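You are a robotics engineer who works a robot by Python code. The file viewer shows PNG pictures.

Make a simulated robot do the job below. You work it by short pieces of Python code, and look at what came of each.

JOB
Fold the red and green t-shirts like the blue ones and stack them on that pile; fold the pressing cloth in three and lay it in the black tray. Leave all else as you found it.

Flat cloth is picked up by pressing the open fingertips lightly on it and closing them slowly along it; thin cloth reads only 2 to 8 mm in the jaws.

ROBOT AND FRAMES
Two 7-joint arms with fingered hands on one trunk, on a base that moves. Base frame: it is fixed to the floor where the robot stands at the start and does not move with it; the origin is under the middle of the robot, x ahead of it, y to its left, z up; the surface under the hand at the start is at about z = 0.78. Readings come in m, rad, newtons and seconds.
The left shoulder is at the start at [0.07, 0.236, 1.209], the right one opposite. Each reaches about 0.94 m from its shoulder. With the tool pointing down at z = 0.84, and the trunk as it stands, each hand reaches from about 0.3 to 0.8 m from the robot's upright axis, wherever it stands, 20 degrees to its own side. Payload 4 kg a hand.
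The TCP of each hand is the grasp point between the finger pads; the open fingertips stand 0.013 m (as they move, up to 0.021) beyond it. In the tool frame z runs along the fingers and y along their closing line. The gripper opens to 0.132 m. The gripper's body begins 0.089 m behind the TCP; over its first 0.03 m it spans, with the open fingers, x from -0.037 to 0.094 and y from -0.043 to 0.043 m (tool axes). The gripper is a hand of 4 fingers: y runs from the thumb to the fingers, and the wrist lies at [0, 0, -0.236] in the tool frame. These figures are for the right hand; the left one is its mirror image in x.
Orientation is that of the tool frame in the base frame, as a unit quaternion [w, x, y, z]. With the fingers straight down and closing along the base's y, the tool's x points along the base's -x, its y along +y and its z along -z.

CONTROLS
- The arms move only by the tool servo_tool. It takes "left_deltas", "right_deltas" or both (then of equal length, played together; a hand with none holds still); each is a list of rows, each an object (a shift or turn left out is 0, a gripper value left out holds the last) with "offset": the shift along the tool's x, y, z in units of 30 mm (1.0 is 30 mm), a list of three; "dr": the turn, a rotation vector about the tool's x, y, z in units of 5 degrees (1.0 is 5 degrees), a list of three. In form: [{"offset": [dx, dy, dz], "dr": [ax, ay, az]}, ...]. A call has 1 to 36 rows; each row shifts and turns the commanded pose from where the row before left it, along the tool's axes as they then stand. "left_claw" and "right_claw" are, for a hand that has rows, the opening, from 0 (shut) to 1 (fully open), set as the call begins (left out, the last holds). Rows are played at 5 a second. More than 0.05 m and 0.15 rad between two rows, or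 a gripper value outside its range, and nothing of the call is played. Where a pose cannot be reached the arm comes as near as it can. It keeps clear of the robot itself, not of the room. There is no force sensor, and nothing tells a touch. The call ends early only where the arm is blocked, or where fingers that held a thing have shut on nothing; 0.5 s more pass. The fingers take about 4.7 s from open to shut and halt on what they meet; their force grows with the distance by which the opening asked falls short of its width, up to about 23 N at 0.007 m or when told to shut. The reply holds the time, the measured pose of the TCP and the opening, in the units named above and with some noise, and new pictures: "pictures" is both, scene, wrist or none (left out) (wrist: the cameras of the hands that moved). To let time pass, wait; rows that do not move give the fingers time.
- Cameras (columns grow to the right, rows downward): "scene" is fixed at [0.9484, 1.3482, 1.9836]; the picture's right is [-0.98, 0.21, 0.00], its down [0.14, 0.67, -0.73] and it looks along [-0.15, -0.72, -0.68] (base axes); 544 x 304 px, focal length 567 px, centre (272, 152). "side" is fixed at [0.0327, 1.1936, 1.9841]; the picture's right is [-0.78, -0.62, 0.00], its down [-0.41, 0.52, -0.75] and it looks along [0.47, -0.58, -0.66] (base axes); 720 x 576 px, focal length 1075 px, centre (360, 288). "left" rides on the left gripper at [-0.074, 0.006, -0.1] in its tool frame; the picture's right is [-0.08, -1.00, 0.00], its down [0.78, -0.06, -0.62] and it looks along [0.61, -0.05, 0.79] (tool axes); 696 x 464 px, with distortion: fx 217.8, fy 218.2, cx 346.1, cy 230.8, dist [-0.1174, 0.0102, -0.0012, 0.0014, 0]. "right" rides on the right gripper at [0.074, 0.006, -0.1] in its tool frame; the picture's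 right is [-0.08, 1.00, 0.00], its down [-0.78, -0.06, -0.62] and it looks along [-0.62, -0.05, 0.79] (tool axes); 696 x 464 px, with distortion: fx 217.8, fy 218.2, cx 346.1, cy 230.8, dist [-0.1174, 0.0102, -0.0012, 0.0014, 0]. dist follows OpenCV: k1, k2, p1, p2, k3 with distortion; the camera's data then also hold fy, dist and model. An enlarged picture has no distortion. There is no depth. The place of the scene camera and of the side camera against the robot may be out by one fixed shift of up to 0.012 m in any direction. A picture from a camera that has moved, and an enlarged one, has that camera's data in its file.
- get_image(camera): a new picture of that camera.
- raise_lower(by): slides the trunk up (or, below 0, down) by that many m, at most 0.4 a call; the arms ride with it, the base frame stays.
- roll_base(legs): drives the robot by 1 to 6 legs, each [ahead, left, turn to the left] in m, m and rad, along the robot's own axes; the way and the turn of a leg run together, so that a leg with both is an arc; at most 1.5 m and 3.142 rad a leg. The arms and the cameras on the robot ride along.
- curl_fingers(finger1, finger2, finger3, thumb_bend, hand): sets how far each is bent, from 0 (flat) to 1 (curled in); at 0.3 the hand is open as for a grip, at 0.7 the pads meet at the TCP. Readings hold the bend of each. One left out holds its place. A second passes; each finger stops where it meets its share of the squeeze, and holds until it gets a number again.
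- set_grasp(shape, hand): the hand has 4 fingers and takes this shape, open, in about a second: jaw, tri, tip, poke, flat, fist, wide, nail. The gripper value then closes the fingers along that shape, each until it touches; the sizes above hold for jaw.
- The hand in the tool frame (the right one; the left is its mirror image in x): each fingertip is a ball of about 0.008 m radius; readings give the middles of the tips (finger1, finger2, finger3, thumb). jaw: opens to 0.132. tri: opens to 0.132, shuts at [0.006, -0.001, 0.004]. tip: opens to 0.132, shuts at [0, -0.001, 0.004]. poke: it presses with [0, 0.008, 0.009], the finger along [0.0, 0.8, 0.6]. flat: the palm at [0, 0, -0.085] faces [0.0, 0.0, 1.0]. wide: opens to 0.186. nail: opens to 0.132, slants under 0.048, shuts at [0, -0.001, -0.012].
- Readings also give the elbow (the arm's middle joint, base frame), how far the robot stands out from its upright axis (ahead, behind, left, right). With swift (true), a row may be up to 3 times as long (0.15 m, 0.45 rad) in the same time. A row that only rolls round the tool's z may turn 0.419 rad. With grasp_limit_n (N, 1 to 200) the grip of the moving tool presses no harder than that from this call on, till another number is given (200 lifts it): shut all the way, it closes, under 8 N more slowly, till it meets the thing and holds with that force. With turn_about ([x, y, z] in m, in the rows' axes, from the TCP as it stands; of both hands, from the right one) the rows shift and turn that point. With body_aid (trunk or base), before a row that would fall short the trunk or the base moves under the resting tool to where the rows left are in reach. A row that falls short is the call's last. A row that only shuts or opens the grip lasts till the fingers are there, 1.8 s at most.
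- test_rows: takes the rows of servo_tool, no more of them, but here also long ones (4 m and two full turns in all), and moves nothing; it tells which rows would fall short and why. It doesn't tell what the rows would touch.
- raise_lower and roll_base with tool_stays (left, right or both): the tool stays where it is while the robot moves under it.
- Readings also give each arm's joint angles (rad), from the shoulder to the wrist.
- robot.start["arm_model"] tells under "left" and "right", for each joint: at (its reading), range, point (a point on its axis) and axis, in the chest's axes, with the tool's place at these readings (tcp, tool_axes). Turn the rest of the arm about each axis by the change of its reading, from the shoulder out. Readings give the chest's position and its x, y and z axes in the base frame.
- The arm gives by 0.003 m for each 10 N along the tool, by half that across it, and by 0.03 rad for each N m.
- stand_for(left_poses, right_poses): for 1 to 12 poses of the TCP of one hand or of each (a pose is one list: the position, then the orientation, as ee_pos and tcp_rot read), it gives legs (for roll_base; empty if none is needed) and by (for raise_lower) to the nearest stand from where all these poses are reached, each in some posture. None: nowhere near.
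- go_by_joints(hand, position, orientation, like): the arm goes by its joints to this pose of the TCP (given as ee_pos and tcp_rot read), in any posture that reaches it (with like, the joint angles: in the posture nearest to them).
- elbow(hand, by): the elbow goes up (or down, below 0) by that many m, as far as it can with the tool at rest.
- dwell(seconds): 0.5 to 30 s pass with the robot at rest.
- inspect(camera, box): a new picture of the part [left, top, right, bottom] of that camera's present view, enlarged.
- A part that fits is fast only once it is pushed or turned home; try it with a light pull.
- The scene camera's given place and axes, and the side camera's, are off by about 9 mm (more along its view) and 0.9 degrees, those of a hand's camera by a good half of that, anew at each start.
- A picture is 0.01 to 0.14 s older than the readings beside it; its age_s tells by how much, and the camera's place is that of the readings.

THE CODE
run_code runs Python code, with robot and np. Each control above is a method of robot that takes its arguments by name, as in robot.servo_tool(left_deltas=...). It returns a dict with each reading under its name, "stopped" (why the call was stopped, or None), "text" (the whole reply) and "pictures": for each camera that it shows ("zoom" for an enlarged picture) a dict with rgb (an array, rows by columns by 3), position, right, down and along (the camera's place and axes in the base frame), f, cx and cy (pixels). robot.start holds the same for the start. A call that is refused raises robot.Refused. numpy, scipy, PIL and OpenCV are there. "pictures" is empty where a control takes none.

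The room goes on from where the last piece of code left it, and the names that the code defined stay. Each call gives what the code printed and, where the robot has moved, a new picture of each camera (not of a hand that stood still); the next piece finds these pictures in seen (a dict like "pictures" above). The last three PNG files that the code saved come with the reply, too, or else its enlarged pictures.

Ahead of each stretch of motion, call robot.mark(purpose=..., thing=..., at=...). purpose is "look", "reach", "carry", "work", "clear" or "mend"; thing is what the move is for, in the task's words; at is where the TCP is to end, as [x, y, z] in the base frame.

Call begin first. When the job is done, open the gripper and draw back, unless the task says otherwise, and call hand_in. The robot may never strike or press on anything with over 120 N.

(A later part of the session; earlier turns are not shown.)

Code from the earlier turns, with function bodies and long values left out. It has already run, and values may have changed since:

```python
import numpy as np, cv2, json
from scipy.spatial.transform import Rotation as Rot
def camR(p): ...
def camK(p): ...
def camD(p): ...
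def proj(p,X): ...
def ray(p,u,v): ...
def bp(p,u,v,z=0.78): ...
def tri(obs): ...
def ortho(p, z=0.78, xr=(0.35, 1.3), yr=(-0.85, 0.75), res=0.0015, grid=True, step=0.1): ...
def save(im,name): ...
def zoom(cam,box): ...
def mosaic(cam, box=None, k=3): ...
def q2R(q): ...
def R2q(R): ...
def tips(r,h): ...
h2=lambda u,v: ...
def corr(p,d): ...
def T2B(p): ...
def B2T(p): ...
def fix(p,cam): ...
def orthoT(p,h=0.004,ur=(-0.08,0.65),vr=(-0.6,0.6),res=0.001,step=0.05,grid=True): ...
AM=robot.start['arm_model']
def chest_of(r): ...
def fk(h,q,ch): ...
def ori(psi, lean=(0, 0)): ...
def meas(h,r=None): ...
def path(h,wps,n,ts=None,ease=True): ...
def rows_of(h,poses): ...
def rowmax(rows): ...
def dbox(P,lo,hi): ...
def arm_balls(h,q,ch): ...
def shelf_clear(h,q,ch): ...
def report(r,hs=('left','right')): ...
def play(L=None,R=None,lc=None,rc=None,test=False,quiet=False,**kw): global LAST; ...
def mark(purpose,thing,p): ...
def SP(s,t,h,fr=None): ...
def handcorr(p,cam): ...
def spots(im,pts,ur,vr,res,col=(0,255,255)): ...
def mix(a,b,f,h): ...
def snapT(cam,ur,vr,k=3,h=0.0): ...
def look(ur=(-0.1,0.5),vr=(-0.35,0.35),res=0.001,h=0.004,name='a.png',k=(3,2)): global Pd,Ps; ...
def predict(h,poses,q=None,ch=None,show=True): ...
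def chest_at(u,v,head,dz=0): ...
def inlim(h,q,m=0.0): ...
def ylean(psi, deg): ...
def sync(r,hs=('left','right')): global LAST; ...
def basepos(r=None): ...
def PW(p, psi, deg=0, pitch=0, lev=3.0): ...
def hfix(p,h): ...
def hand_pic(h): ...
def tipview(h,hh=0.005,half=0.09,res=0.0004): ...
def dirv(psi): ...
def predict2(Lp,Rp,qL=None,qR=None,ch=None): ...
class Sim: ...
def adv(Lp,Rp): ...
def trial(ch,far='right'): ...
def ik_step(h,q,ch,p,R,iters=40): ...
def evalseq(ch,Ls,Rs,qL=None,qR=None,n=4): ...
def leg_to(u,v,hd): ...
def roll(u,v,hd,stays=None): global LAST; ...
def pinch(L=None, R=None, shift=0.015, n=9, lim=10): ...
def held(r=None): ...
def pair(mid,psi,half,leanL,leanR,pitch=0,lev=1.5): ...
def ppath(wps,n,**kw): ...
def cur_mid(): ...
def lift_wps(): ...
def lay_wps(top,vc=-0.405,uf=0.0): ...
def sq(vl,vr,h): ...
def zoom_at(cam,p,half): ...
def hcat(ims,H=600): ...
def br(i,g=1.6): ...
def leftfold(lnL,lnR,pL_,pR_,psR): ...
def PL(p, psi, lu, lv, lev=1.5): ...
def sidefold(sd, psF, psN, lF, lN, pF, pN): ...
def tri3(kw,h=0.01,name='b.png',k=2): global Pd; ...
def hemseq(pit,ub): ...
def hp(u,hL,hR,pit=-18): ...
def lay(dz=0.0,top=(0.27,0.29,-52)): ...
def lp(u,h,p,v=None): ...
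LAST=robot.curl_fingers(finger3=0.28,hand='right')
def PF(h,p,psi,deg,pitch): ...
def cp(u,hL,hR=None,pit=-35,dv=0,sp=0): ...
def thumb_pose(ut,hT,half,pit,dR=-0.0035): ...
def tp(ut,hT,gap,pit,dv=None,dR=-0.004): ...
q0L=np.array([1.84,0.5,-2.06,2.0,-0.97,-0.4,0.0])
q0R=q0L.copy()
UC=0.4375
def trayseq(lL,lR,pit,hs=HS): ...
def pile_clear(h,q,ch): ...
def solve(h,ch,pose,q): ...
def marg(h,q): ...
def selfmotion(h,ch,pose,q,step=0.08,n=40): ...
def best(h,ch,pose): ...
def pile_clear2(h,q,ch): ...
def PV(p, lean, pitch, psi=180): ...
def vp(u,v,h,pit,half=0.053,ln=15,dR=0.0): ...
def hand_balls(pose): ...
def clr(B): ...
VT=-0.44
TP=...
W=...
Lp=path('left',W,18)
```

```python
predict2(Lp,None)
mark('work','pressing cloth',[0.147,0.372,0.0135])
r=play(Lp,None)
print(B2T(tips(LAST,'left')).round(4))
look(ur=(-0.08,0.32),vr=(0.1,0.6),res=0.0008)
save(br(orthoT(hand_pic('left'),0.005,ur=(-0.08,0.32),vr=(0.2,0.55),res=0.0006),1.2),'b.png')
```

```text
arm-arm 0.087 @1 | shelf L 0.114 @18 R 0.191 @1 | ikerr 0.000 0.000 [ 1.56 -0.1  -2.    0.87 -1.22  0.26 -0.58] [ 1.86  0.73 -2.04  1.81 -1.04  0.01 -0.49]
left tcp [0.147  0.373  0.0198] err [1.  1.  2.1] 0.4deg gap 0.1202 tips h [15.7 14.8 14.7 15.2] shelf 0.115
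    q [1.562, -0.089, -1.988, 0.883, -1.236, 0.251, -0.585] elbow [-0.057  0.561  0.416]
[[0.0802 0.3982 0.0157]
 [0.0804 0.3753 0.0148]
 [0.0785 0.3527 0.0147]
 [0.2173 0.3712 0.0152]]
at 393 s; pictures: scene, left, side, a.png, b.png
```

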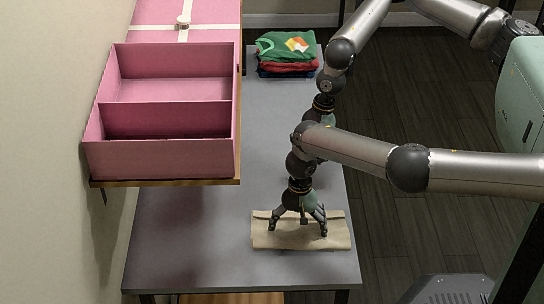

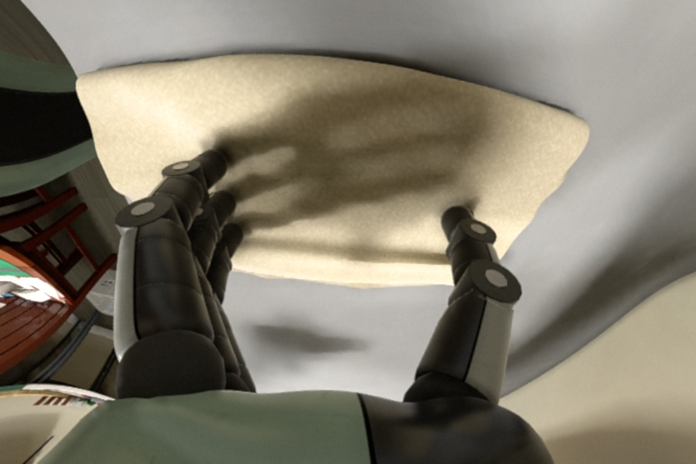

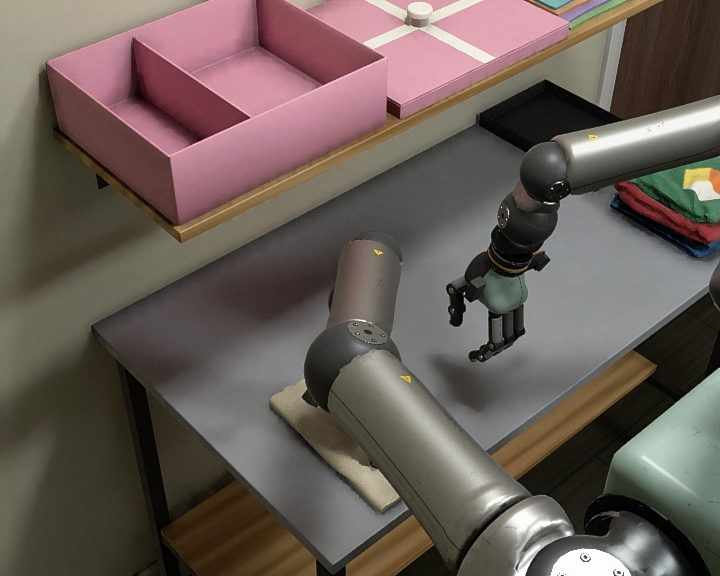

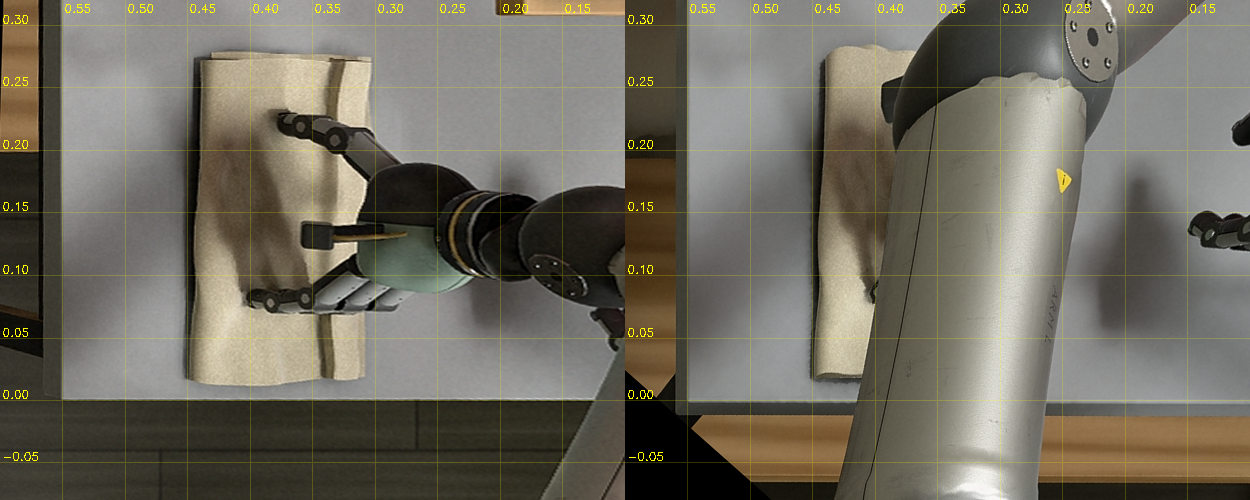

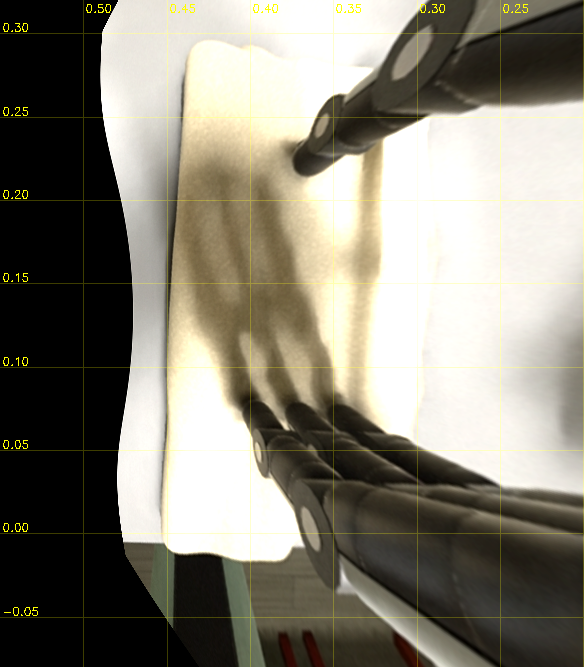

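```python
V0=0.378; HF=0.050; LN=15
def tq(ut,hT,gap,pit,dR=-0.003,v0=None,half=None,ln=None):
    a=np.radians(-pit); hf=(gap+0.017)/2
    return vp(ut-hf*np.cos(a),V0 if v0 is None else v0,hT-hf*np.sin(a),pit,HF if half is None else half,LN if ln is None else ln,dR)
up=PW([0.140,0.376,0.05],179,2,-3,0)
A1=tq(0.075,0.085,0.066,-26); A2=tq(0.050,0.040,0.066,-30)
Lp=path('left',[up,A1[0],A2[0]],14,ts=[0,3,10,14])
Rp=path('right',[tq(0.085,0.105,0.066,-16,v0=0.30,ln=8)[1],A1[1],A2[1]],14,ts=[0,5,10,14])
qL,qR=predict2(Lp,Rp); t=play(Lp,Rp,test=True)
ch=chest_of(LAST)
seq=[A2,tq(0.05,0.012,0.066,-30),tq(-0.001,0.012,0.03,-38),tq(-0.007,0.0168,0.002,-38),vp(0.03,V0,0.10,-45,HF),vp(0.14,V0,0.21,-60,HF),vp(0.22,V0,0.26,-80,HF),vp(0.30,V0,0.258,-88,HF),vp(0.45,V0,0.258,-88,HF)]
for k in range(1,len(seq)+1):
    print(k,np.round(evalseq(ch,[s[0] for s in seq[:k]],[s[1] for s in seq[:k]],qL,qR),3))
# fingertip positions at the press pose
def tips_at(pose,gap):
    g=gap/2+0.008
    return B2T(np.array([pose[0]+pose[1]@np.array(x) for x in [(0.023,g,0.005),(0,g,0.005),(-0.023,g,0.005),(0,-g-0.002,0.004)]]))
for s,g in ((seq[1],0.066),(seq[2],0.03),(seq[3],0.002)):
    print(tips_at(s[0],g).round(4).tolist()); print(tips_at(s[1],g).round(4).tolist())
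p=robot.inspect(camera='scene',box=[235,190,365,265])['pictures']['zoom']; save(p['rgb'],'b.png')
```

```text
arm-arm 0.027 @9 | shelf L 0.114 @1 R 0.194 @1 | ikerr 0.000 0.000 [ 1.47  0.58 -1.97  2.14 -0.81 -0.78 -0.34] [ 1.57  0.57 -2.11  2.15 -0.71 -0.75 -0.33]
[array([0.026, 0.077]), array([0.024, 0.05 ])]
every row is in reach
left fingertips at the last pose, as now bent (base frame): [[0.508, 0.504, 0.756], [0.501, 0.482, 0.761], [0.495, 0.461, 0.766], [0.619, 0.464, 0.831]]
right fingertips at the last pose, as now bent (base frame): [[0.518, 0.356, 0.772], [0.518, 0.378, 0.778], [0.518, 0.4, 0.783], [0.57, 0.369, 0.809]]
1 [0.    0.363 0.322 0.029]
2 [0.    0.363 0.322 0.029]
3 [0.    0.289 0.322 0.029]
4 [0.    0.273 0.322 0.029]
5 [0.    0.199 0.322 0.029]
6 [0.    0.199 0.219 0.029]
7 [0.    0.181 0.151 0.029]
8 [0.    0.148 0.094 0.029]
9 [0.    0.148 0.047 0.029]
[[-0.0249, 0.4056, -0.0253], [-0.0219, 0.4278, -0.0304], [-0.019, 0.45, -0.0356], [0.0503, 0.4281, 0.0124]]
[[-0.019, 0.306, -0.0386], [-0.0219, 0.3282, -0.0334], [-0.0249, 0.3504, -0.0283], [0.0503, 0.3279, 0.0094]]
[[-0.0416, 0.4056, -0.0132], [-0.038, 0.4278, -0.0179], [-0.0343, 0.45, -0.0225], [-0.0007, 0.4281, 0.0125]]
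[[-0.0343, 0.306, -0.0255], [-0.038, 0.3282, -0.0209], [-0.0416, 0.3504, -0.0162], [-0.0007, 0.3279, 0.0095]]
[[-0.0256, 0.4056, 0.0089], [-0.0219, 0.4278, 0.0042], [-0.0182, 0.45, -0.0005], [-0.0067, 0.4281, 0.0173]]
[[-0.0182, 0.306, -0.0035], [-0.0219, 0.3282, 0.0012], [-0.0256, 0.3504, 0.0059], [-0.0067, 0.3279, 0.0143]]
at 393 s; pictures: scene, side, b.png
```

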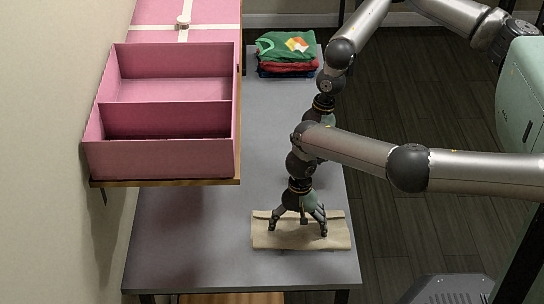

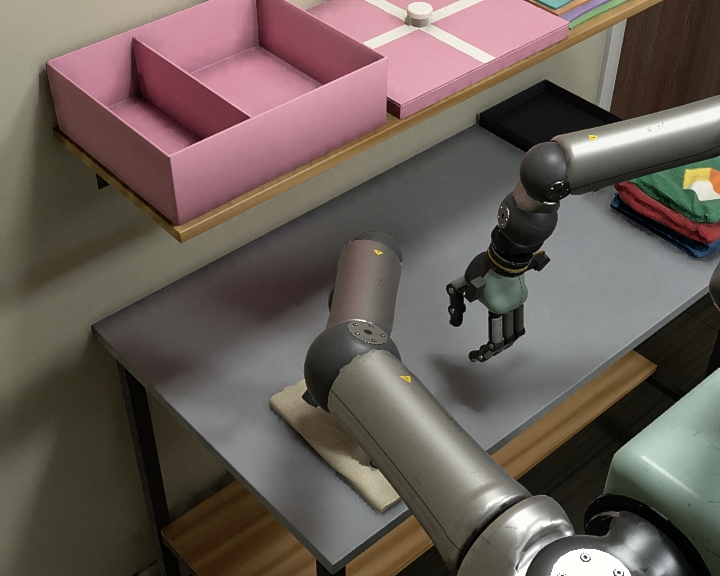

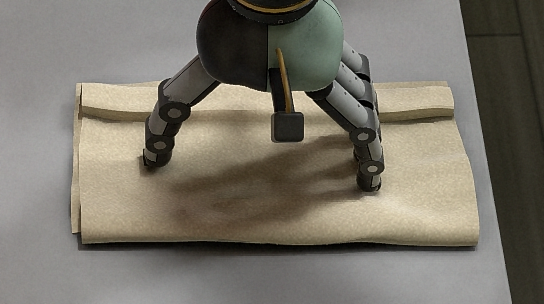

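```python
A1=tq(0.052,0.078,0.070,-27); A2=tq(0.048,0.034,0.070,-30)
mark('reach','pressing cloth',B2T(A2[0][0]))
Lp=path('left',[PW([0.143,0.374,0.035],179,1,-1,0),PW([0.118,0.385,0.068],179.5,4,-7,0)],5,ts=[0,2,5])
Rp=path('right',[tq(0.115,0.108,0.060,-8,v0=0.28,ln=4)[1]],5)
predict2(Lp,Rp)
r=play(Lp,Rp,rc=0.070,quiet=True)
Lp=path('left',[A1[0],A2[0]],11,ts=[0,7,11]); Rp=path('right',[A1[1],A2[1]],11,ts=[0,7,11])
predict2(Lp,Rp)
r=play(Lp,Rp,lc=0.070,rc=0.070)
print(B2T(tips(LAST,'left')).round(4)); print(B2T(tips(LAST,'right')).round(4))
save(np.hstack([br(tipview('left',0.006),1.1),br(tipview('right',0.006),1.4)]),'b.png')
look(ur=(-0.08,0.32),vr=(0.2,0.55),res=0.0007)
```

```text
arm-arm 0.045 @5 | shelf L 0.114 @1 R 0.189 @1 | ikerr 0.000 0.000 [ 1.64  0.18 -1.85  1.39 -1.22  0.03 -0.35] [ 1.85  0.59 -2.02  1.84 -1.12  0.04 -0.35]
arm-arm 0.020 @5 | shelf L 0.175 @1 R 0.213 @1 | ikerr 0.000 0.000 [ 1.45  0.59 -1.97  2.14 -0.8  -0.8  -0.36] [ 1.55  0.57 -2.11  2.15 -0.7  -0.77 -0.35]
left tcp [0.0073 0.43   0.0148] err [-0.2  0.9 -0.5] 0.2deg gap 0.0692 tips h [-16.1 -11.7  -5.6  34.6] shelf 0.335
    q [1.461, 0.578, -1.981, 2.147, -0.805, -0.801, -0.339] elbow [-0.097  0.786  0.384]
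right tcp [0.0079 0.327  0.0127] err [0.5 0.1 0.4] 0.3deg gap 0.0694 tips h [-18.4 -12.5  -6.9  31.6] shelf 0.323
    q [1.562, 0.571, -2.119, 2.161, -0.696, -0.77, -0.337] elbow [-0.095 -0.015  0.412]
[[-0.0241  0.4516 -0.0161]
 [-0.0273  0.4284 -0.0117]
 [-0.0311  0.4067 -0.0056]
 [ 0.0475  0.4289  0.0346]]
[[-0.0229  0.3066 -0.0184]
 [-0.027   0.3288 -0.0125]
 [-0.0289  0.3505 -0.0069]
 [ 0.0478  0.3273  0.0316]]
at 398 s; pictures: scene, right, left, side, b.png, a.png
```

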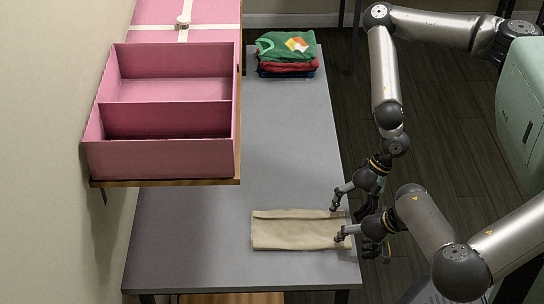

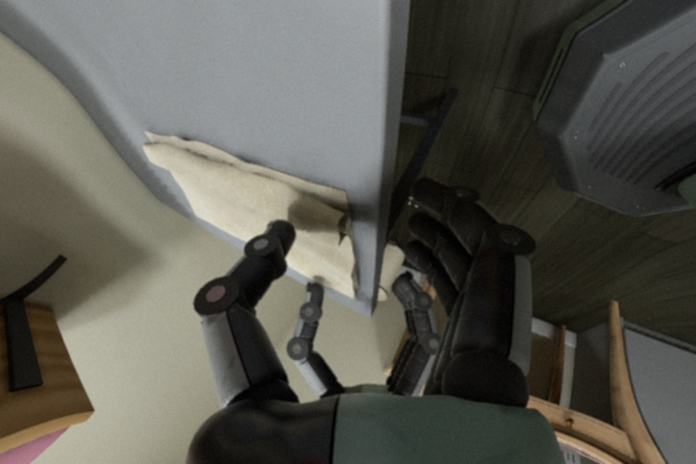

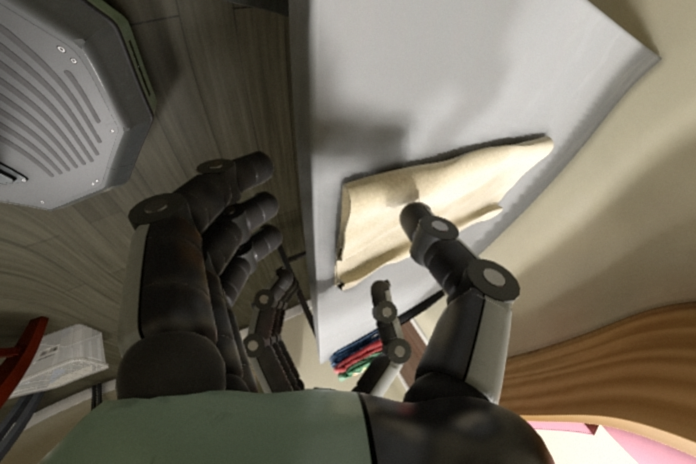

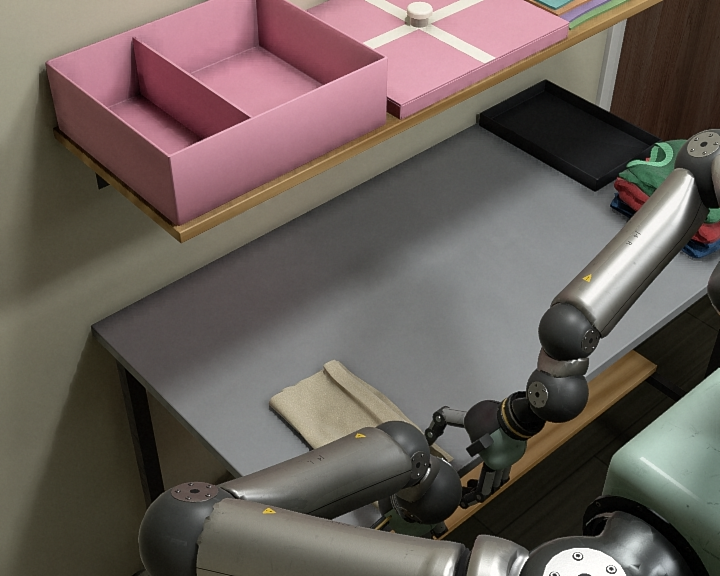

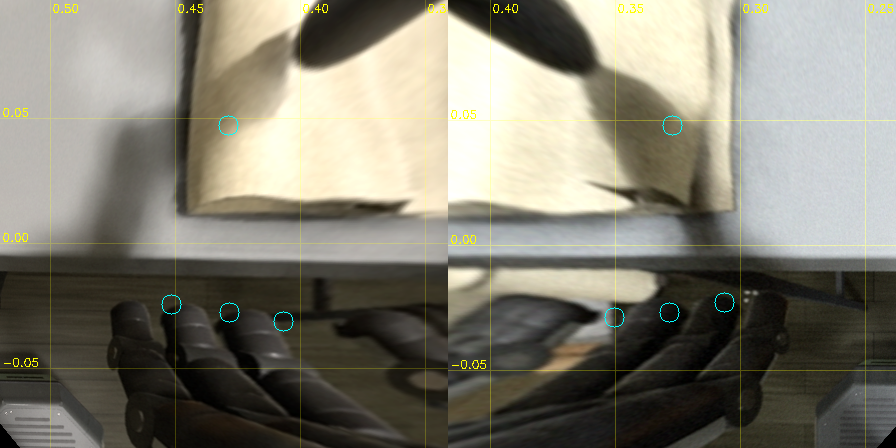

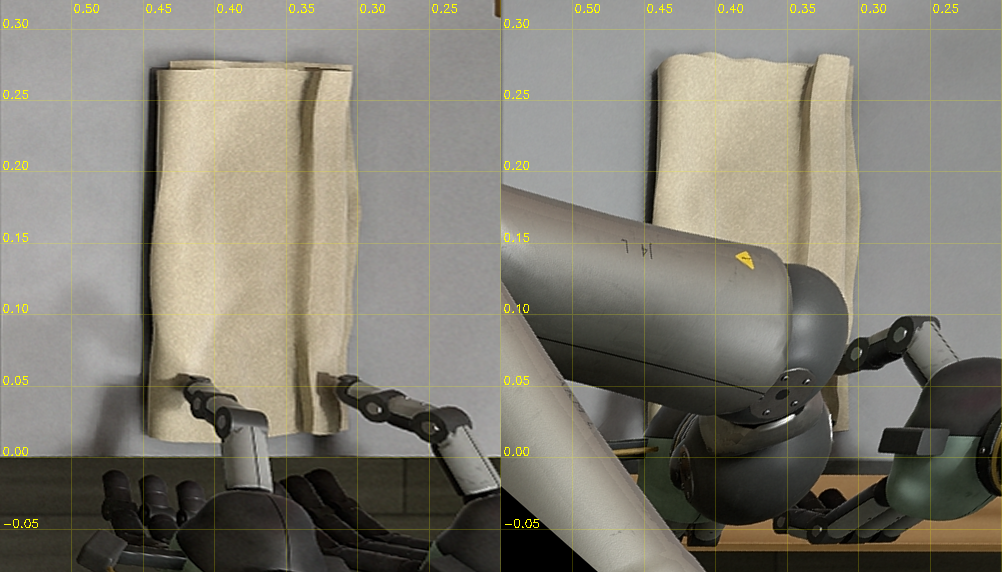

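```python
V0=0.380; HF=0.049
P1=tq(0.048,0.012,0.070,-30)
mark('reach','pressing cloth',B2T(P1[0][0]))
Lp,Rp=ppath([P1],5); predict2(Lp,Rp)
r=play(Lp,Rp)
tl,tr=B2T(tips(LAST,'left')),B2T(tips(LAST,'right')); print(tl[3].round(4),tr[3].round(4))
if tl[3,2]>0.0125 and tr[3,2]>0.0098:
    W=[tq(0.030,0.012,0.052,-33),tq(0.010,0.012,0.034,-36.5),tq(0.001,0.012,0.030,-38)]
    mark('work','pressing cloth',B2T(W[-1][0][0]))
    Lp,Rp=ppath(W,10,ts=[0,4,7.5,10]); predict2(Lp,Rp)
    r=play(Lp,Rp,lc=0.030,rc=0.030)
print(B2T(tips(LAST,'left')).round(4)); print(B2T(tips(LAST,'right')).round(4))
save(np.hstack([br(tipview('left',0.006),1.1),br(tipview('right',0.006),1.4)]),'b.png')
look(ur=(-0.08,0.32),vr=(0.2,0.55),res=0.0007)
```

```text
arm-arm 0.027 @5 | shelf L 0.334 @1 R 0.321 @5 | ikerr 0.000 0.000 [ 1.42  0.58 -2.01  2.1  -0.7  -0.81 -0.44] [ 1.51  0.55 -2.14  2.11 -0.61 -0.79 -0.41]
left tcp [ 0.0074  0.4303 -0.0051] err [0.  0.2 1.6] 0.4deg gap 0.0708 tips h [-36.3 -31.9 -25.8  14.8] shelf 0.340
    q [1.414, 0.581, -2.007, 2.11, -0.712, -0.829, -0.428] elbow [-0.1    0.787  0.371]
right tcp [ 0.0077  0.3304 -0.0084] err [0.2 0.5 1.3] 0.2deg gap 0.0704 tips h [-39.7 -33.8 -28.2  11.1] shelf 0.323
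    q [1.511, 0.557, -2.138, 2.115, -0.625, -0.796, -0.403] elbow [-0.095 -0.011  0.396]
[0.0483 0.4297 0.0148] [0.05   0.3313 0.0111]
arm-arm 0.027 @7 | shelf L 0.339 @1 R 0.323 @1 | ikerr 0.000 0.000 [ 1.38  0.59 -2.11  2.21 -0.51 -1.08 -0.57] [ 1.47  0.56 -2.23  2.22 -0.42 -1.06 -0.55]
left tcp [-0.0211  0.4311  0.0006] err [-0.3  1.   0.5] 0.3deg gap 0.0332 tips h [-20.6 -16.  -12.1  15.2] shelf 0.379
    q [1.389, 0.581, -2.121, 2.222, -0.508, -1.098, -0.552] elbow [-0.103  0.789  0.36 ]
right tcp [-0.0205  0.3302 -0.0017] err [0.3 0.3 1.2] 0.4deg gap 0.0304 tips h [-24.8 -19.6 -15.8  11.5] shelf 0.326
    q [1.471, 0.562, -2.239, 2.229, -0.403, -1.075, -0.562] elbow [-0.098 -0.015  0.382]
[[-0.0303  0.4519 -0.0206]
 [-0.035   0.4301 -0.016 ]
 [-0.0381  0.4079 -0.0121]
 [ 0.0024  0.4302  0.0152]]
[[-0.0322  0.309  -0.0248]
 [-0.0352  0.3315 -0.0196]
 [-0.0386  0.3543 -0.0158]
 [ 0.0027  0.331   0.0115]]
at 402 s; pictures: scene, right, left, side, b.png, a.png
```

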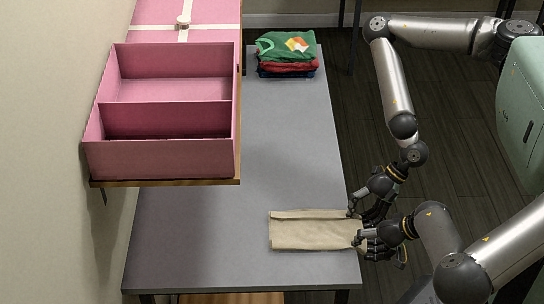

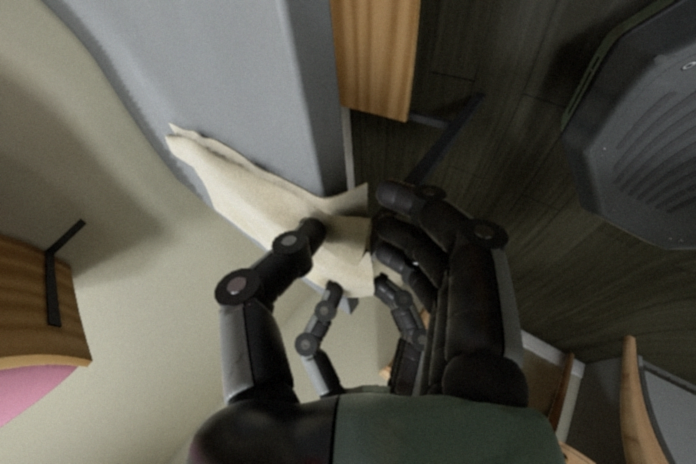

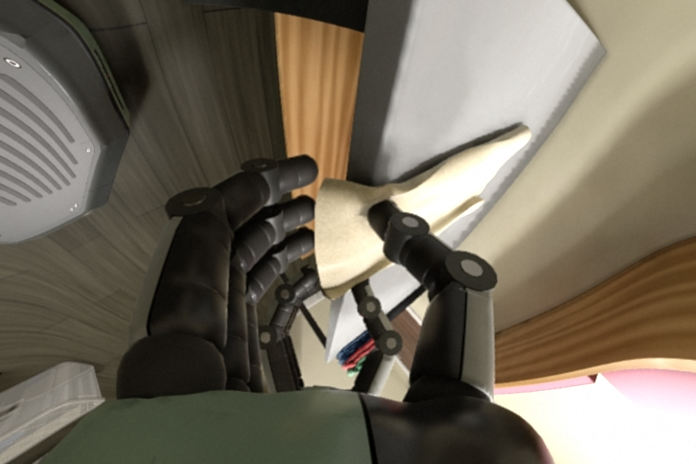

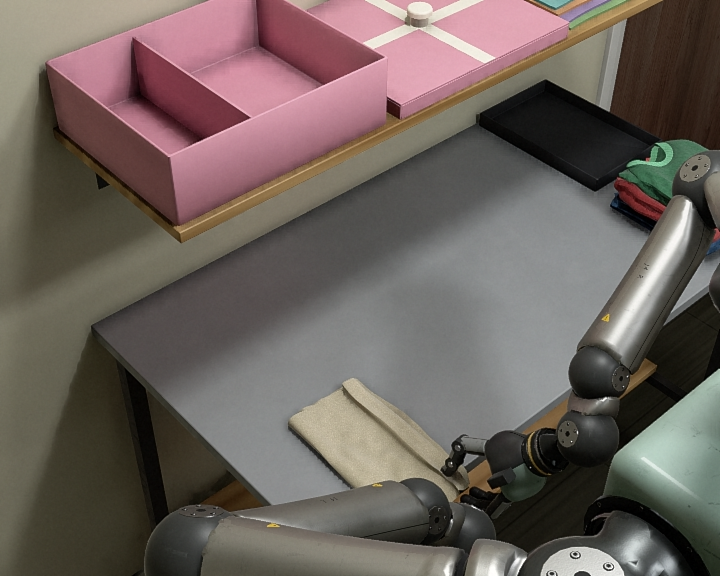

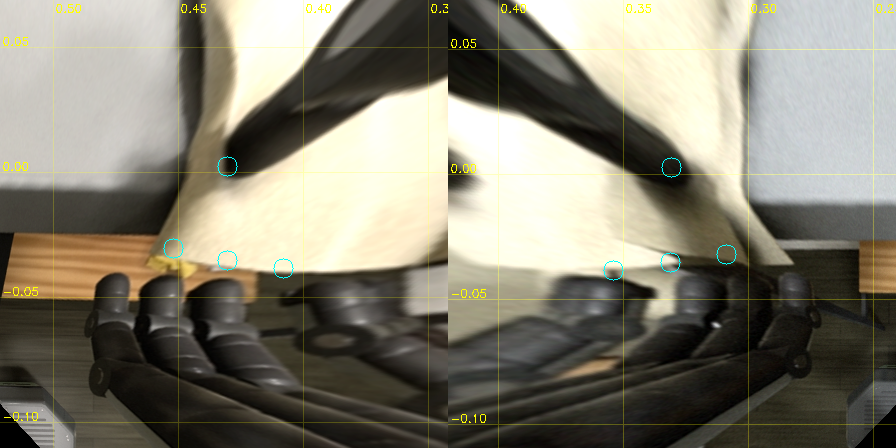

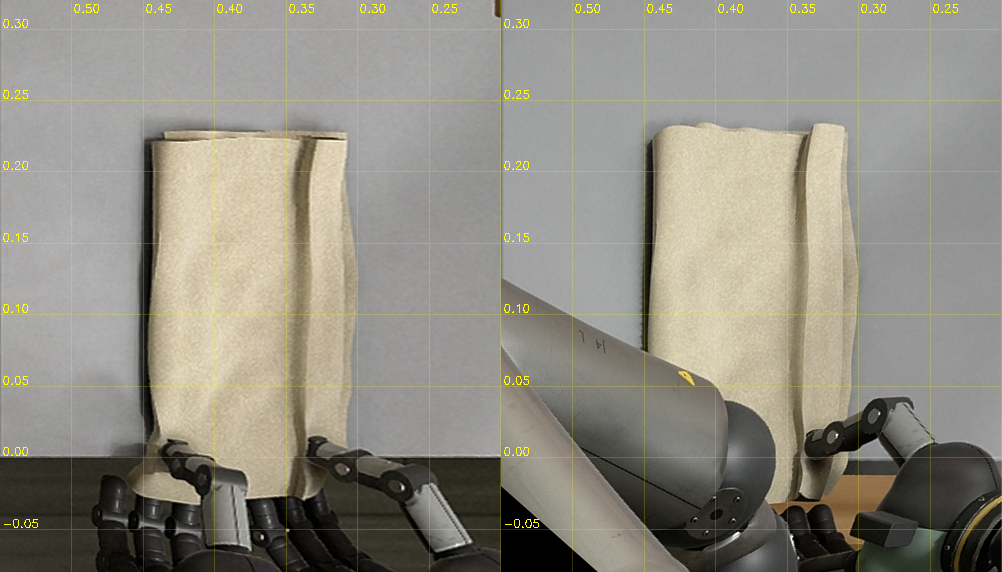

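```python
W=[tq(-0.002,0.0135,0.020,-41),tq(-0.005,0.015,0.003,-40),tq(-0.007,0.017,0.003,-38)]
mark('reach','pressing cloth',B2T(W[-1][0][0]))
Lp,Rp=ppath(W,8,ts=[0,2,5.5,8],ease=False); predict2(Lp,Rp)
t=play(Lp,Rp,test=True); assert 'every row' in t['text']
r=play(Lp,Rp,lc=0,rc=0,grasp_limit_n=14); held()
print(B2T(tips(LAST,'left')).round(4)); print(B2T(tips(LAST,'right')).round(4))
a=robot.inspect(camera='left',box=[250,130,450,310])['pictures']['zoom']['rgb']; b=robot.inspect(camera='right',box=[250,130,450,310])['pictures']['zoom']['rgb']
save(hcat([br(a,1.1),br(b,1.4)],520),'b.png')
look(ur=(-0.08,0.32),vr=(0.2,0.55),res=0.0007)
```

```text
arm-arm 0.027 @2 | shelf L 0.374 @8 R 0.322 @2 | ikerr 0.000 0.000 [ 1.39  0.6  -2.06  2.23 -0.62 -1.07 -0.5 ] [ 1.47  0.58 -2.17  2.24 -0.53 -1.05 -0.49]
[array([0.003, 0.026]), array([0.003, 0.026])]
every row is in reach
left fingertips at the last pose, as now bent (base frame): [[0.521, 0.503, 0.768], [0.514, 0.481, 0.773], [0.507, 0.46, 0.778], [0.551, 0.475, 0.803]]
right fingertips at the last pose, as now bent (base frame): [[0.497, 0.361, 0.765], [0.498, 0.384, 0.771], [0.498, 0.406, 0.774], [0.534, 0.378, 0.8]]
left tcp [-0.0188  0.4316  0.0128] err [-0.6  1.5 -0.6] 0.3deg gap 0.0022 tips h [ 7.5  7.4 17.9 20.2] shelf 0.375
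    q [1.381, 0.595, -2.046, 2.239, -0.648, -1.082, -0.475] elbow [-0.104  0.792  0.36 ]
right tcp [-0.0192  0.33    0.0115] err [-1.1  0.1  1.1] 0.2deg gap 0.0036 tips h [ 6.3  5.3 19.5 19. ] shelf 0.336
    q [1.424, 0.611, -2.115, 2.25, -0.55, -1.068, -0.529] elbow [-0.107 -0.028  0.372]
left tip-thumb 0.0181 [[0.0, 0.0025, 0.005], [-0.0002, -0.0154, 0.0026]]
right tip-thumb 0.0176 [[-0.0009, 0.0036, 0.0055], [-0.0003, -0.0134, 0.001]]
[[-0.0107  0.4532  0.0075]
 [-0.0178  0.4303  0.0074]
 [-0.017   0.4092  0.0179]
 [-0.0051  0.4311  0.0202]]
[[-0.0115  0.3082  0.0063]
 [-0.0189  0.3323  0.0053]
 [-0.0157  0.3527  0.0195]
 [-0.0081  0.3305  0.019 ]]
at 405 s; pictures: scene, right, left, side, b.png, a.png
```

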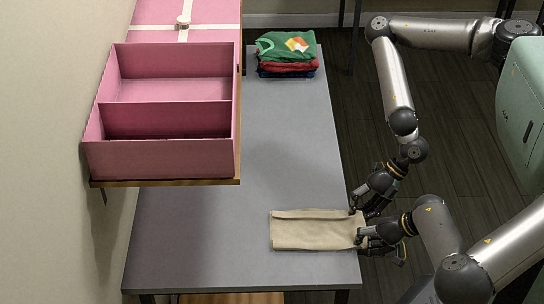

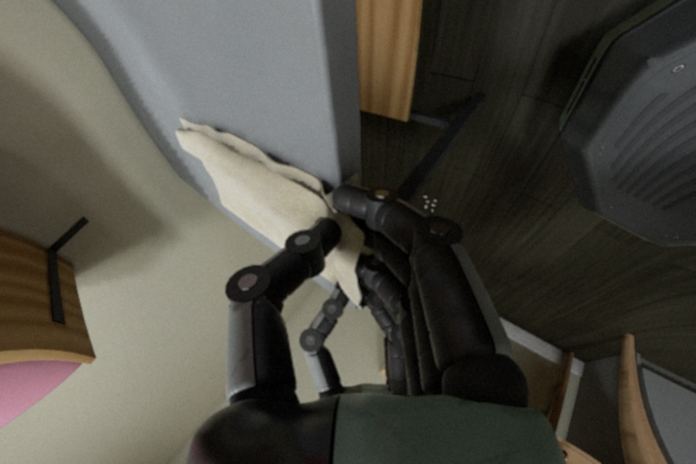

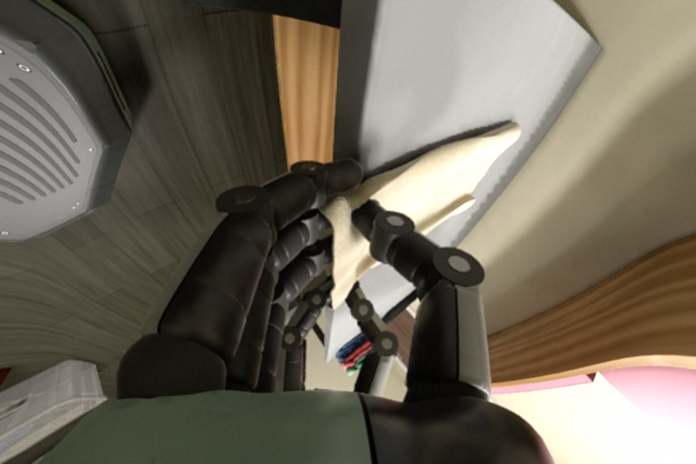

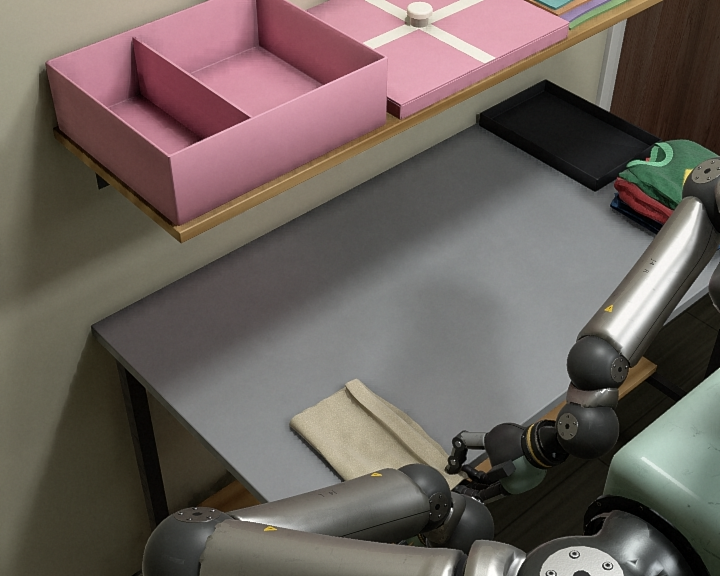

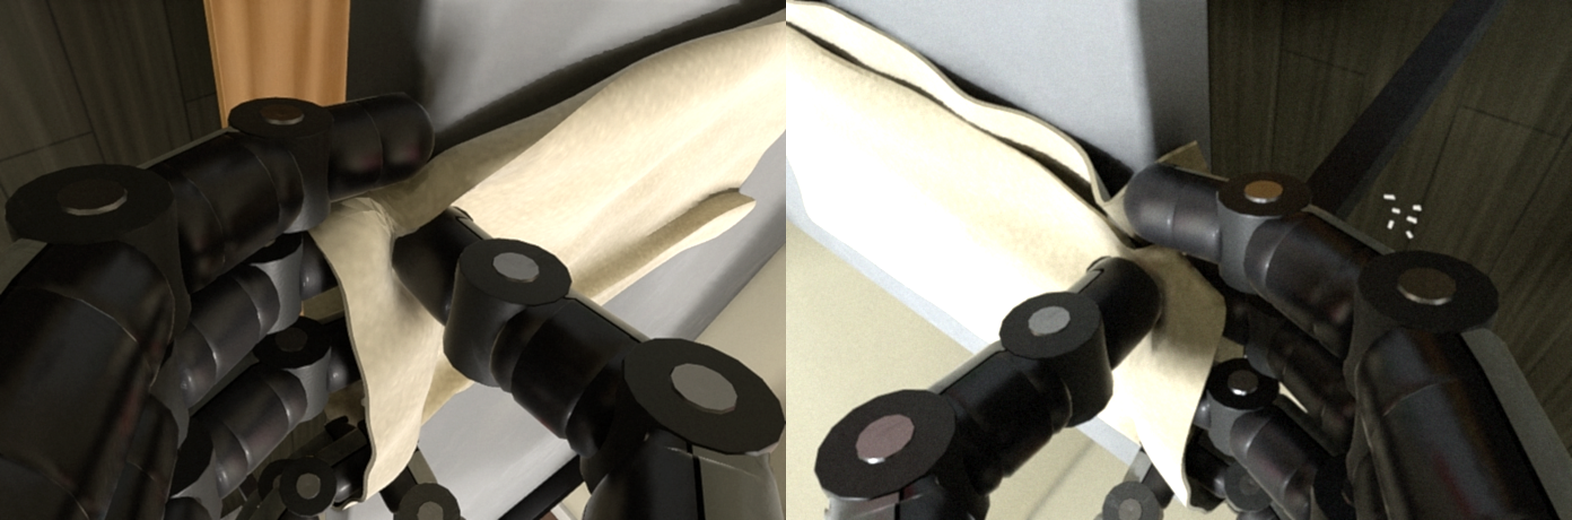

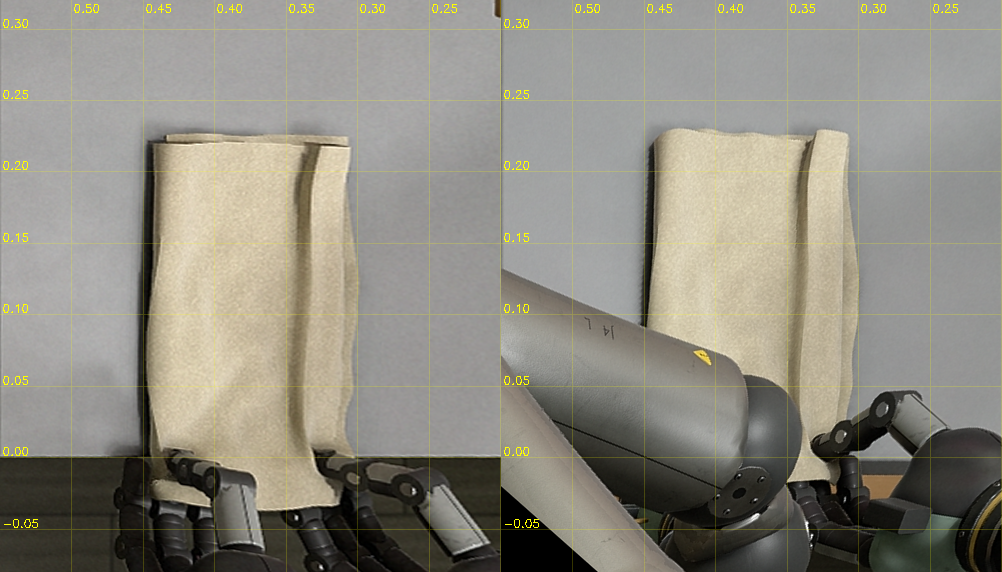

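```python
a=robot.inspect(camera='left',box=[275,200,395,320])['pictures']['zoom']['rgb']; b=robot.inspect(camera='right',box=[300,155,420,275])['pictures']['zoom']['rgb']
save(hcat([br(a,2.0),br(b,2.2)],700),'b.png')
a=robot.inspect(camera='side',box=[420,430,520,520])['pictures']['zoom']['rgb']; b=robot.inspect(camera='scene',box=[330,185,410,265])['pictures']['zoom']['rgb']
save(hcat([br(a,1.5),br(b,1.5)],700),'a.png')
```

```text
at 405 s; pictures: none, as the robot has not moved
```

```python
a=robot.inspect(camera='left',box=[275,200,395,320])['pictures']['zoom']['rgb']; b=robot.inspect(camera='right',box=[300,155,420,275])['pictures']['zoom']['rgb']
save(hcat([br(a,2.0),br(b,2.2)],700),'c1.png')
a=robot.inspect(camera='side',box=[420,430,520,520])['pictures']['zoom']['rgb']; b=robot.inspect(camera='scene',box=[330,185,410,265])['pictures']['zoom']['rgb']
save(hcat([br(a,1.5),br(b,1.5)],700),'c2.png')
import os; print(os.getcwd())
```

```text
/workdir/runs/start0
at 405 s; pictures: none, as the robot has not moved
```

View /workdir/runs/start0/c1.png

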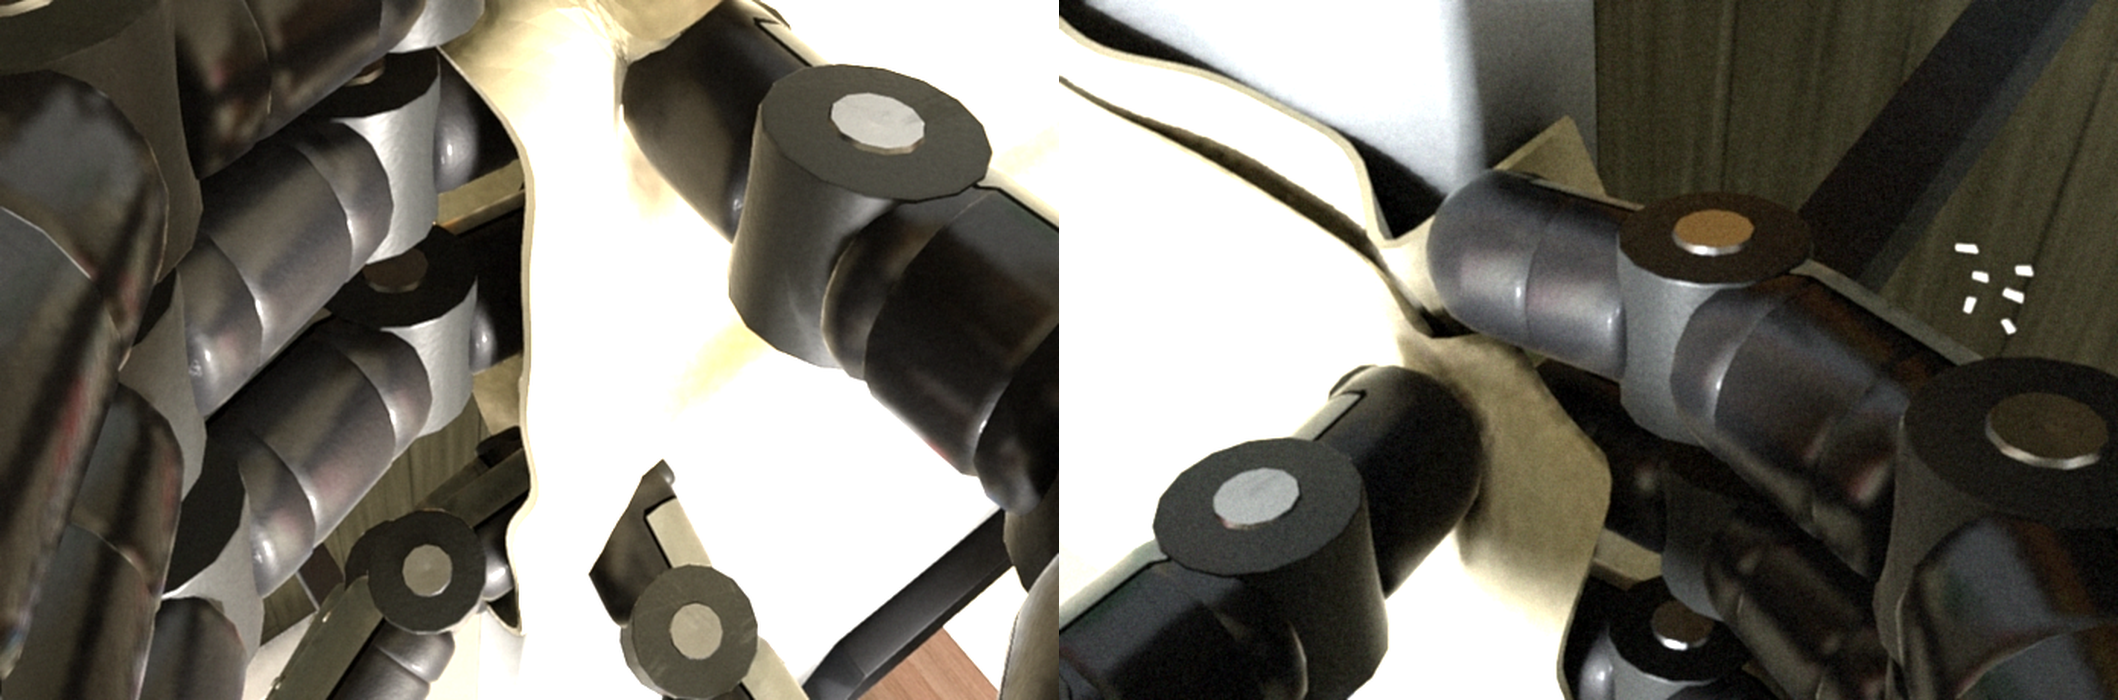

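View /workdir/runs/start0/c2.png

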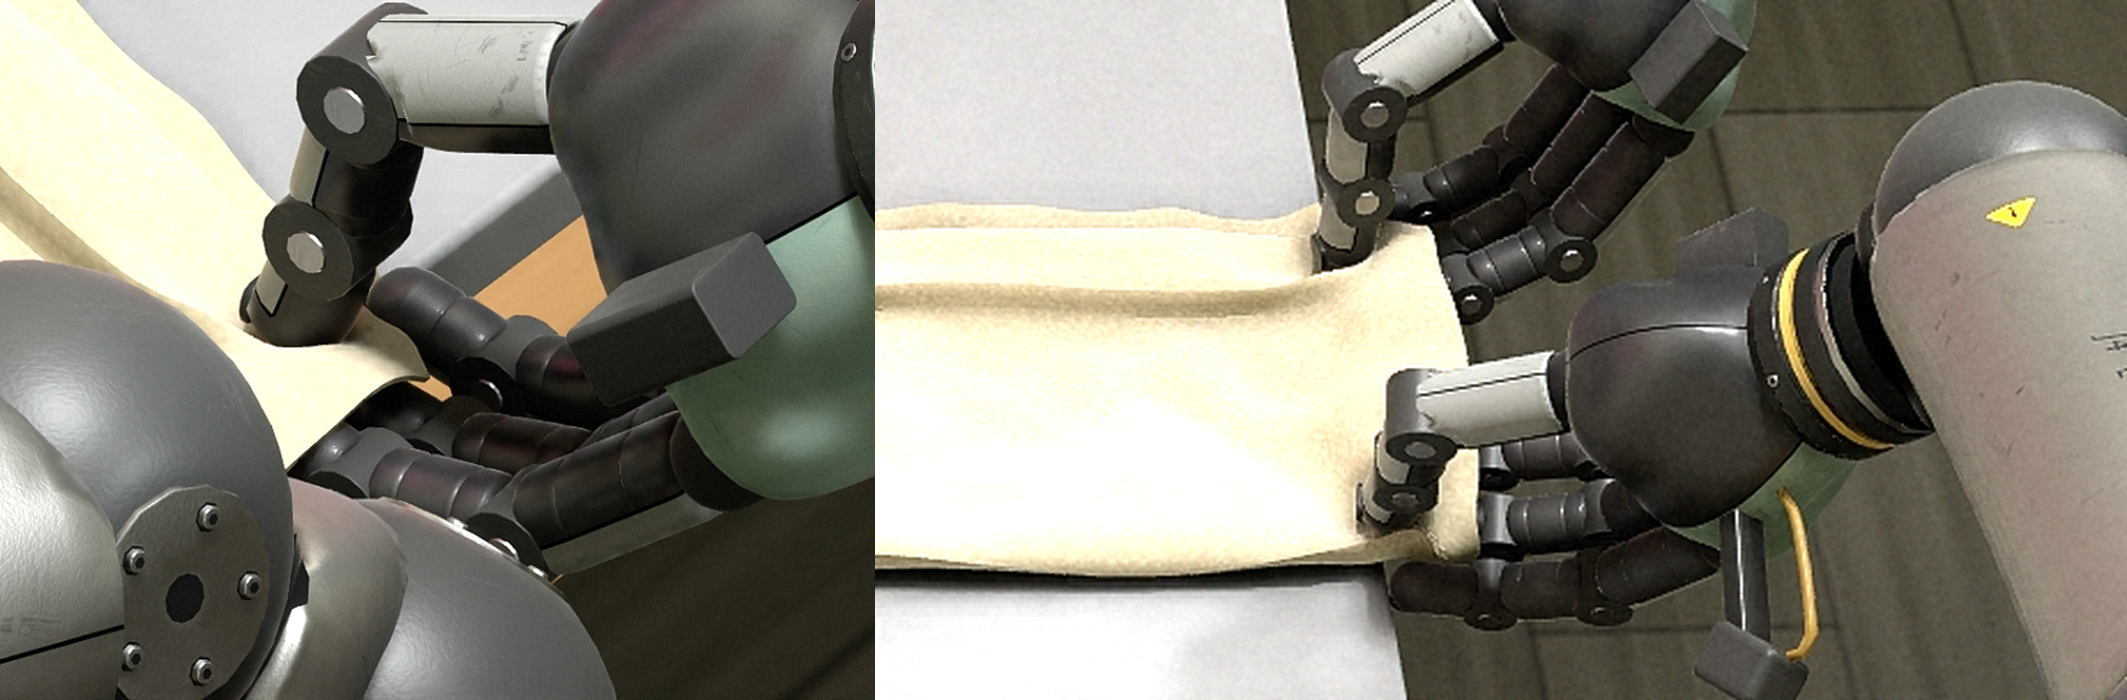

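```python
print(np.round(AM['left']['range'],2).tolist())
def fq(uf,hf,gap,pit,dR=-0.003,ln=None,half=None):
    a=np.radians(-pit); d=gap+0.017
    return tq(uf+d*np.cos(a),hf+d*np.sin(a),gap,pit,dR,ln=ln,half=half)
for bu in (-0.471,-0.52,-0.56,-0.60):
    for dz in (0,-0.08,-0.15):
        ch=chest_at(bu,0.384,0,dz); o=[]
        for pit in (-52,-60,-68):
            seq=[tq(0.0,0.015,0.03,-40),fq(-0.018,-0.036,0.045,pit)]
            o.append(np.round(evalseq(ch,[s[0] for s in seq],[s[1] for s in seq]),3)[[0,1,3]].tolist())
        print(bu,dz,o)
for pit in (-52,-58,-62,-68):
    Lp,Rp=ppath([fq(-0.018,-0.036,0.045,pit)],8); predict2(Lp,Rp); t=play(Lp,Rp,test=True)
```

```text
[[-1.15, 2.97], [-0.4, 2.57], [-2.57, 2.57], [0.03, 2.51], [-1.47, 1.47], [-2.01, 2.01], [-3.0, 3.0]]
-0.471 0 [[0.0, 0.028, 0.027], [0.514, 0.02, -0.024], [0.063, 0.02, -0.009]]
-0.471 -0.08 [[0.0, 0.097, 0.027], [0.0, 0.025, 0.027], [0.0, 0.049, 0.027]]
-0.471 -0.15 [[0.0, 0.045, 0.027], [0.148, 0.02, 0.001], [0.421, 0.02, -0.022]]
-0.52 0 [[0.0, 0.05, 0.027], [0.0, 0.038, 0.027], [0.0, 0.06, 0.027]]
-0.52 -0.08 [[0.0, 0.273, 0.027], [0.194, 0.02, -0.069], [0.092, 0.02, -0.038]]
-0.52 -0.15 [[0.0, 0.185, 0.027], [0.0, 0.166, 0.027], [0.0, 0.104, 0.027]]
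-0.56 0 [[0.0, 0.174, 0.027], [0.0, 0.03, 0.027], [0.0, 0.042, 0.027]]
-0.56 -0.08 [[0.0, 0.382, 0.027], [0.0, 0.032, 0.027], [0.023, 0.033, 0.027]]
-0.56 -0.15 [[0.0, 0.3, 0.027], [0.0, 0.264, 0.027], [0.164, 0.02, -0.064]]
-0.6 0 [[0.0, 0.26, 0.027], [0.0, 0.084, 0.027], [0.0, 0.035, 0.027]]
-0.6 -0.08 [[0.0, 0.441, 0.027], [0.0, 0.199, 0.027], [0.0, 0.034, 0.027]]
-0.6 -0.15 [[0.0, 0.416, 0.027], [0.0, 0.374, 0.027], [0.0, 0.023, 0.027]]
arm-arm 0.027 @5 | shelf L 0.352 @5 R 0.311 @5 | ikerr 0.000 0.000 [ 1.3   0.44 -2.53  2.11  0.95 -1.21 -1.68] [ 1.25  0.5  -2.49  2.11  0.96 -1.16 -1.76]
[array([0.005, 0.041]), array([0.005, 0.041])]
every row is in reach
left fingertips at the last pose, as now bent (base frame): [[0.556, 0.497, 0.762], [0.546, 0.476, 0.762], [0.539, 0.455, 0.77], [0.555, 0.475, 0.778]]
right fingertips at the last pose, as now bent (base frame): [[0.533, 0.355, 0.76], [0.53, 0.379, 0.759], [0.53, 0.4, 0.769], [0.539, 0.376, 0.776]]
arm-arm 0.027 @4 | shelf L 0.353 @4 R 0.315 @4 | ikerr 0.000 0.000 [ 1.01  0.48 -2.36  2.04  1.38 -1.06 -2.29] [ 1.03  0.5  -2.38  2.05  1.36 -1.04 -2.25]
[array([0.004, 0.059]), array([0.004, 0.059])]
every row is in reach
left fingertips at the last pose, as now bent (base frame): [[0.553, 0.498, 0.765], [0.544, 0.476, 0.764], [0.536, 0.455, 0.771], [0.551, 0.476, 0.781]]
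right fingertips at the last pose, as now bent (base frame): [[0.53, 0.356, 0.763], [0.528, 0.379, 0.761], [0.527, 0.401, 0.77], [0.535, 0.377, 0.778]]
arm-arm -0.001 @5 | shelf L 0.288 @6 R 0.312 @3 | ikerr 0.084 0.000 [ 1.44  0.04 -2.51  2.05 -1.08 -1.61  0.48] [ 0.88  0.54 -2.25  2.02  1.42 -0.92 -2.43]
[array([0.004, 0.071]), array([0.004, 0.071])]
every row is in reach
left fingertips at the last pose, as now bent (base frame): [[0.552, 0.498, 0.766], [0.542, 0.477, 0.765], [0.534, 0.456, 0.772], [0.548, 0.476, 0.782]]
right fingertips at the last pose, as now bent (base frame): [[0.529, 0.356, 0.764], [0.526, 0.379, 0.762], [0.525, 0.401, 0.771], [0.533, 0.377, 0.78]]
arm-arm -0.033 @4 | shelf L 0.289 @5 R 0.285 @4 | ikerr 0.058 0.414 [ 1.36  0.07 -2.5   2.02 -1.01 -1.76  0.35] [ 0.66  0.58 -2.06  1.97  1.41 -0.72 -2.58]
[array([0.004, 0.088]), array([0.004, 0.088])]
every row is in reach
left fingertips at the last pose, as now bent (base frame): [[0.549, 0.498, 0.768], [0.539, 0.477, 0.766], [0.531, 0.456, 0.773], [0.544, 0.477, 0.784]]
right fingertips at the last pose, as now bent (base frame): [[0.526, 0.356, 0.766], [0.524, 0.38, 0.763], [0.522, 0.402, 0.772], [0.528, 0.378, 0.782]]
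at 405 s; pictures: scene, side
```

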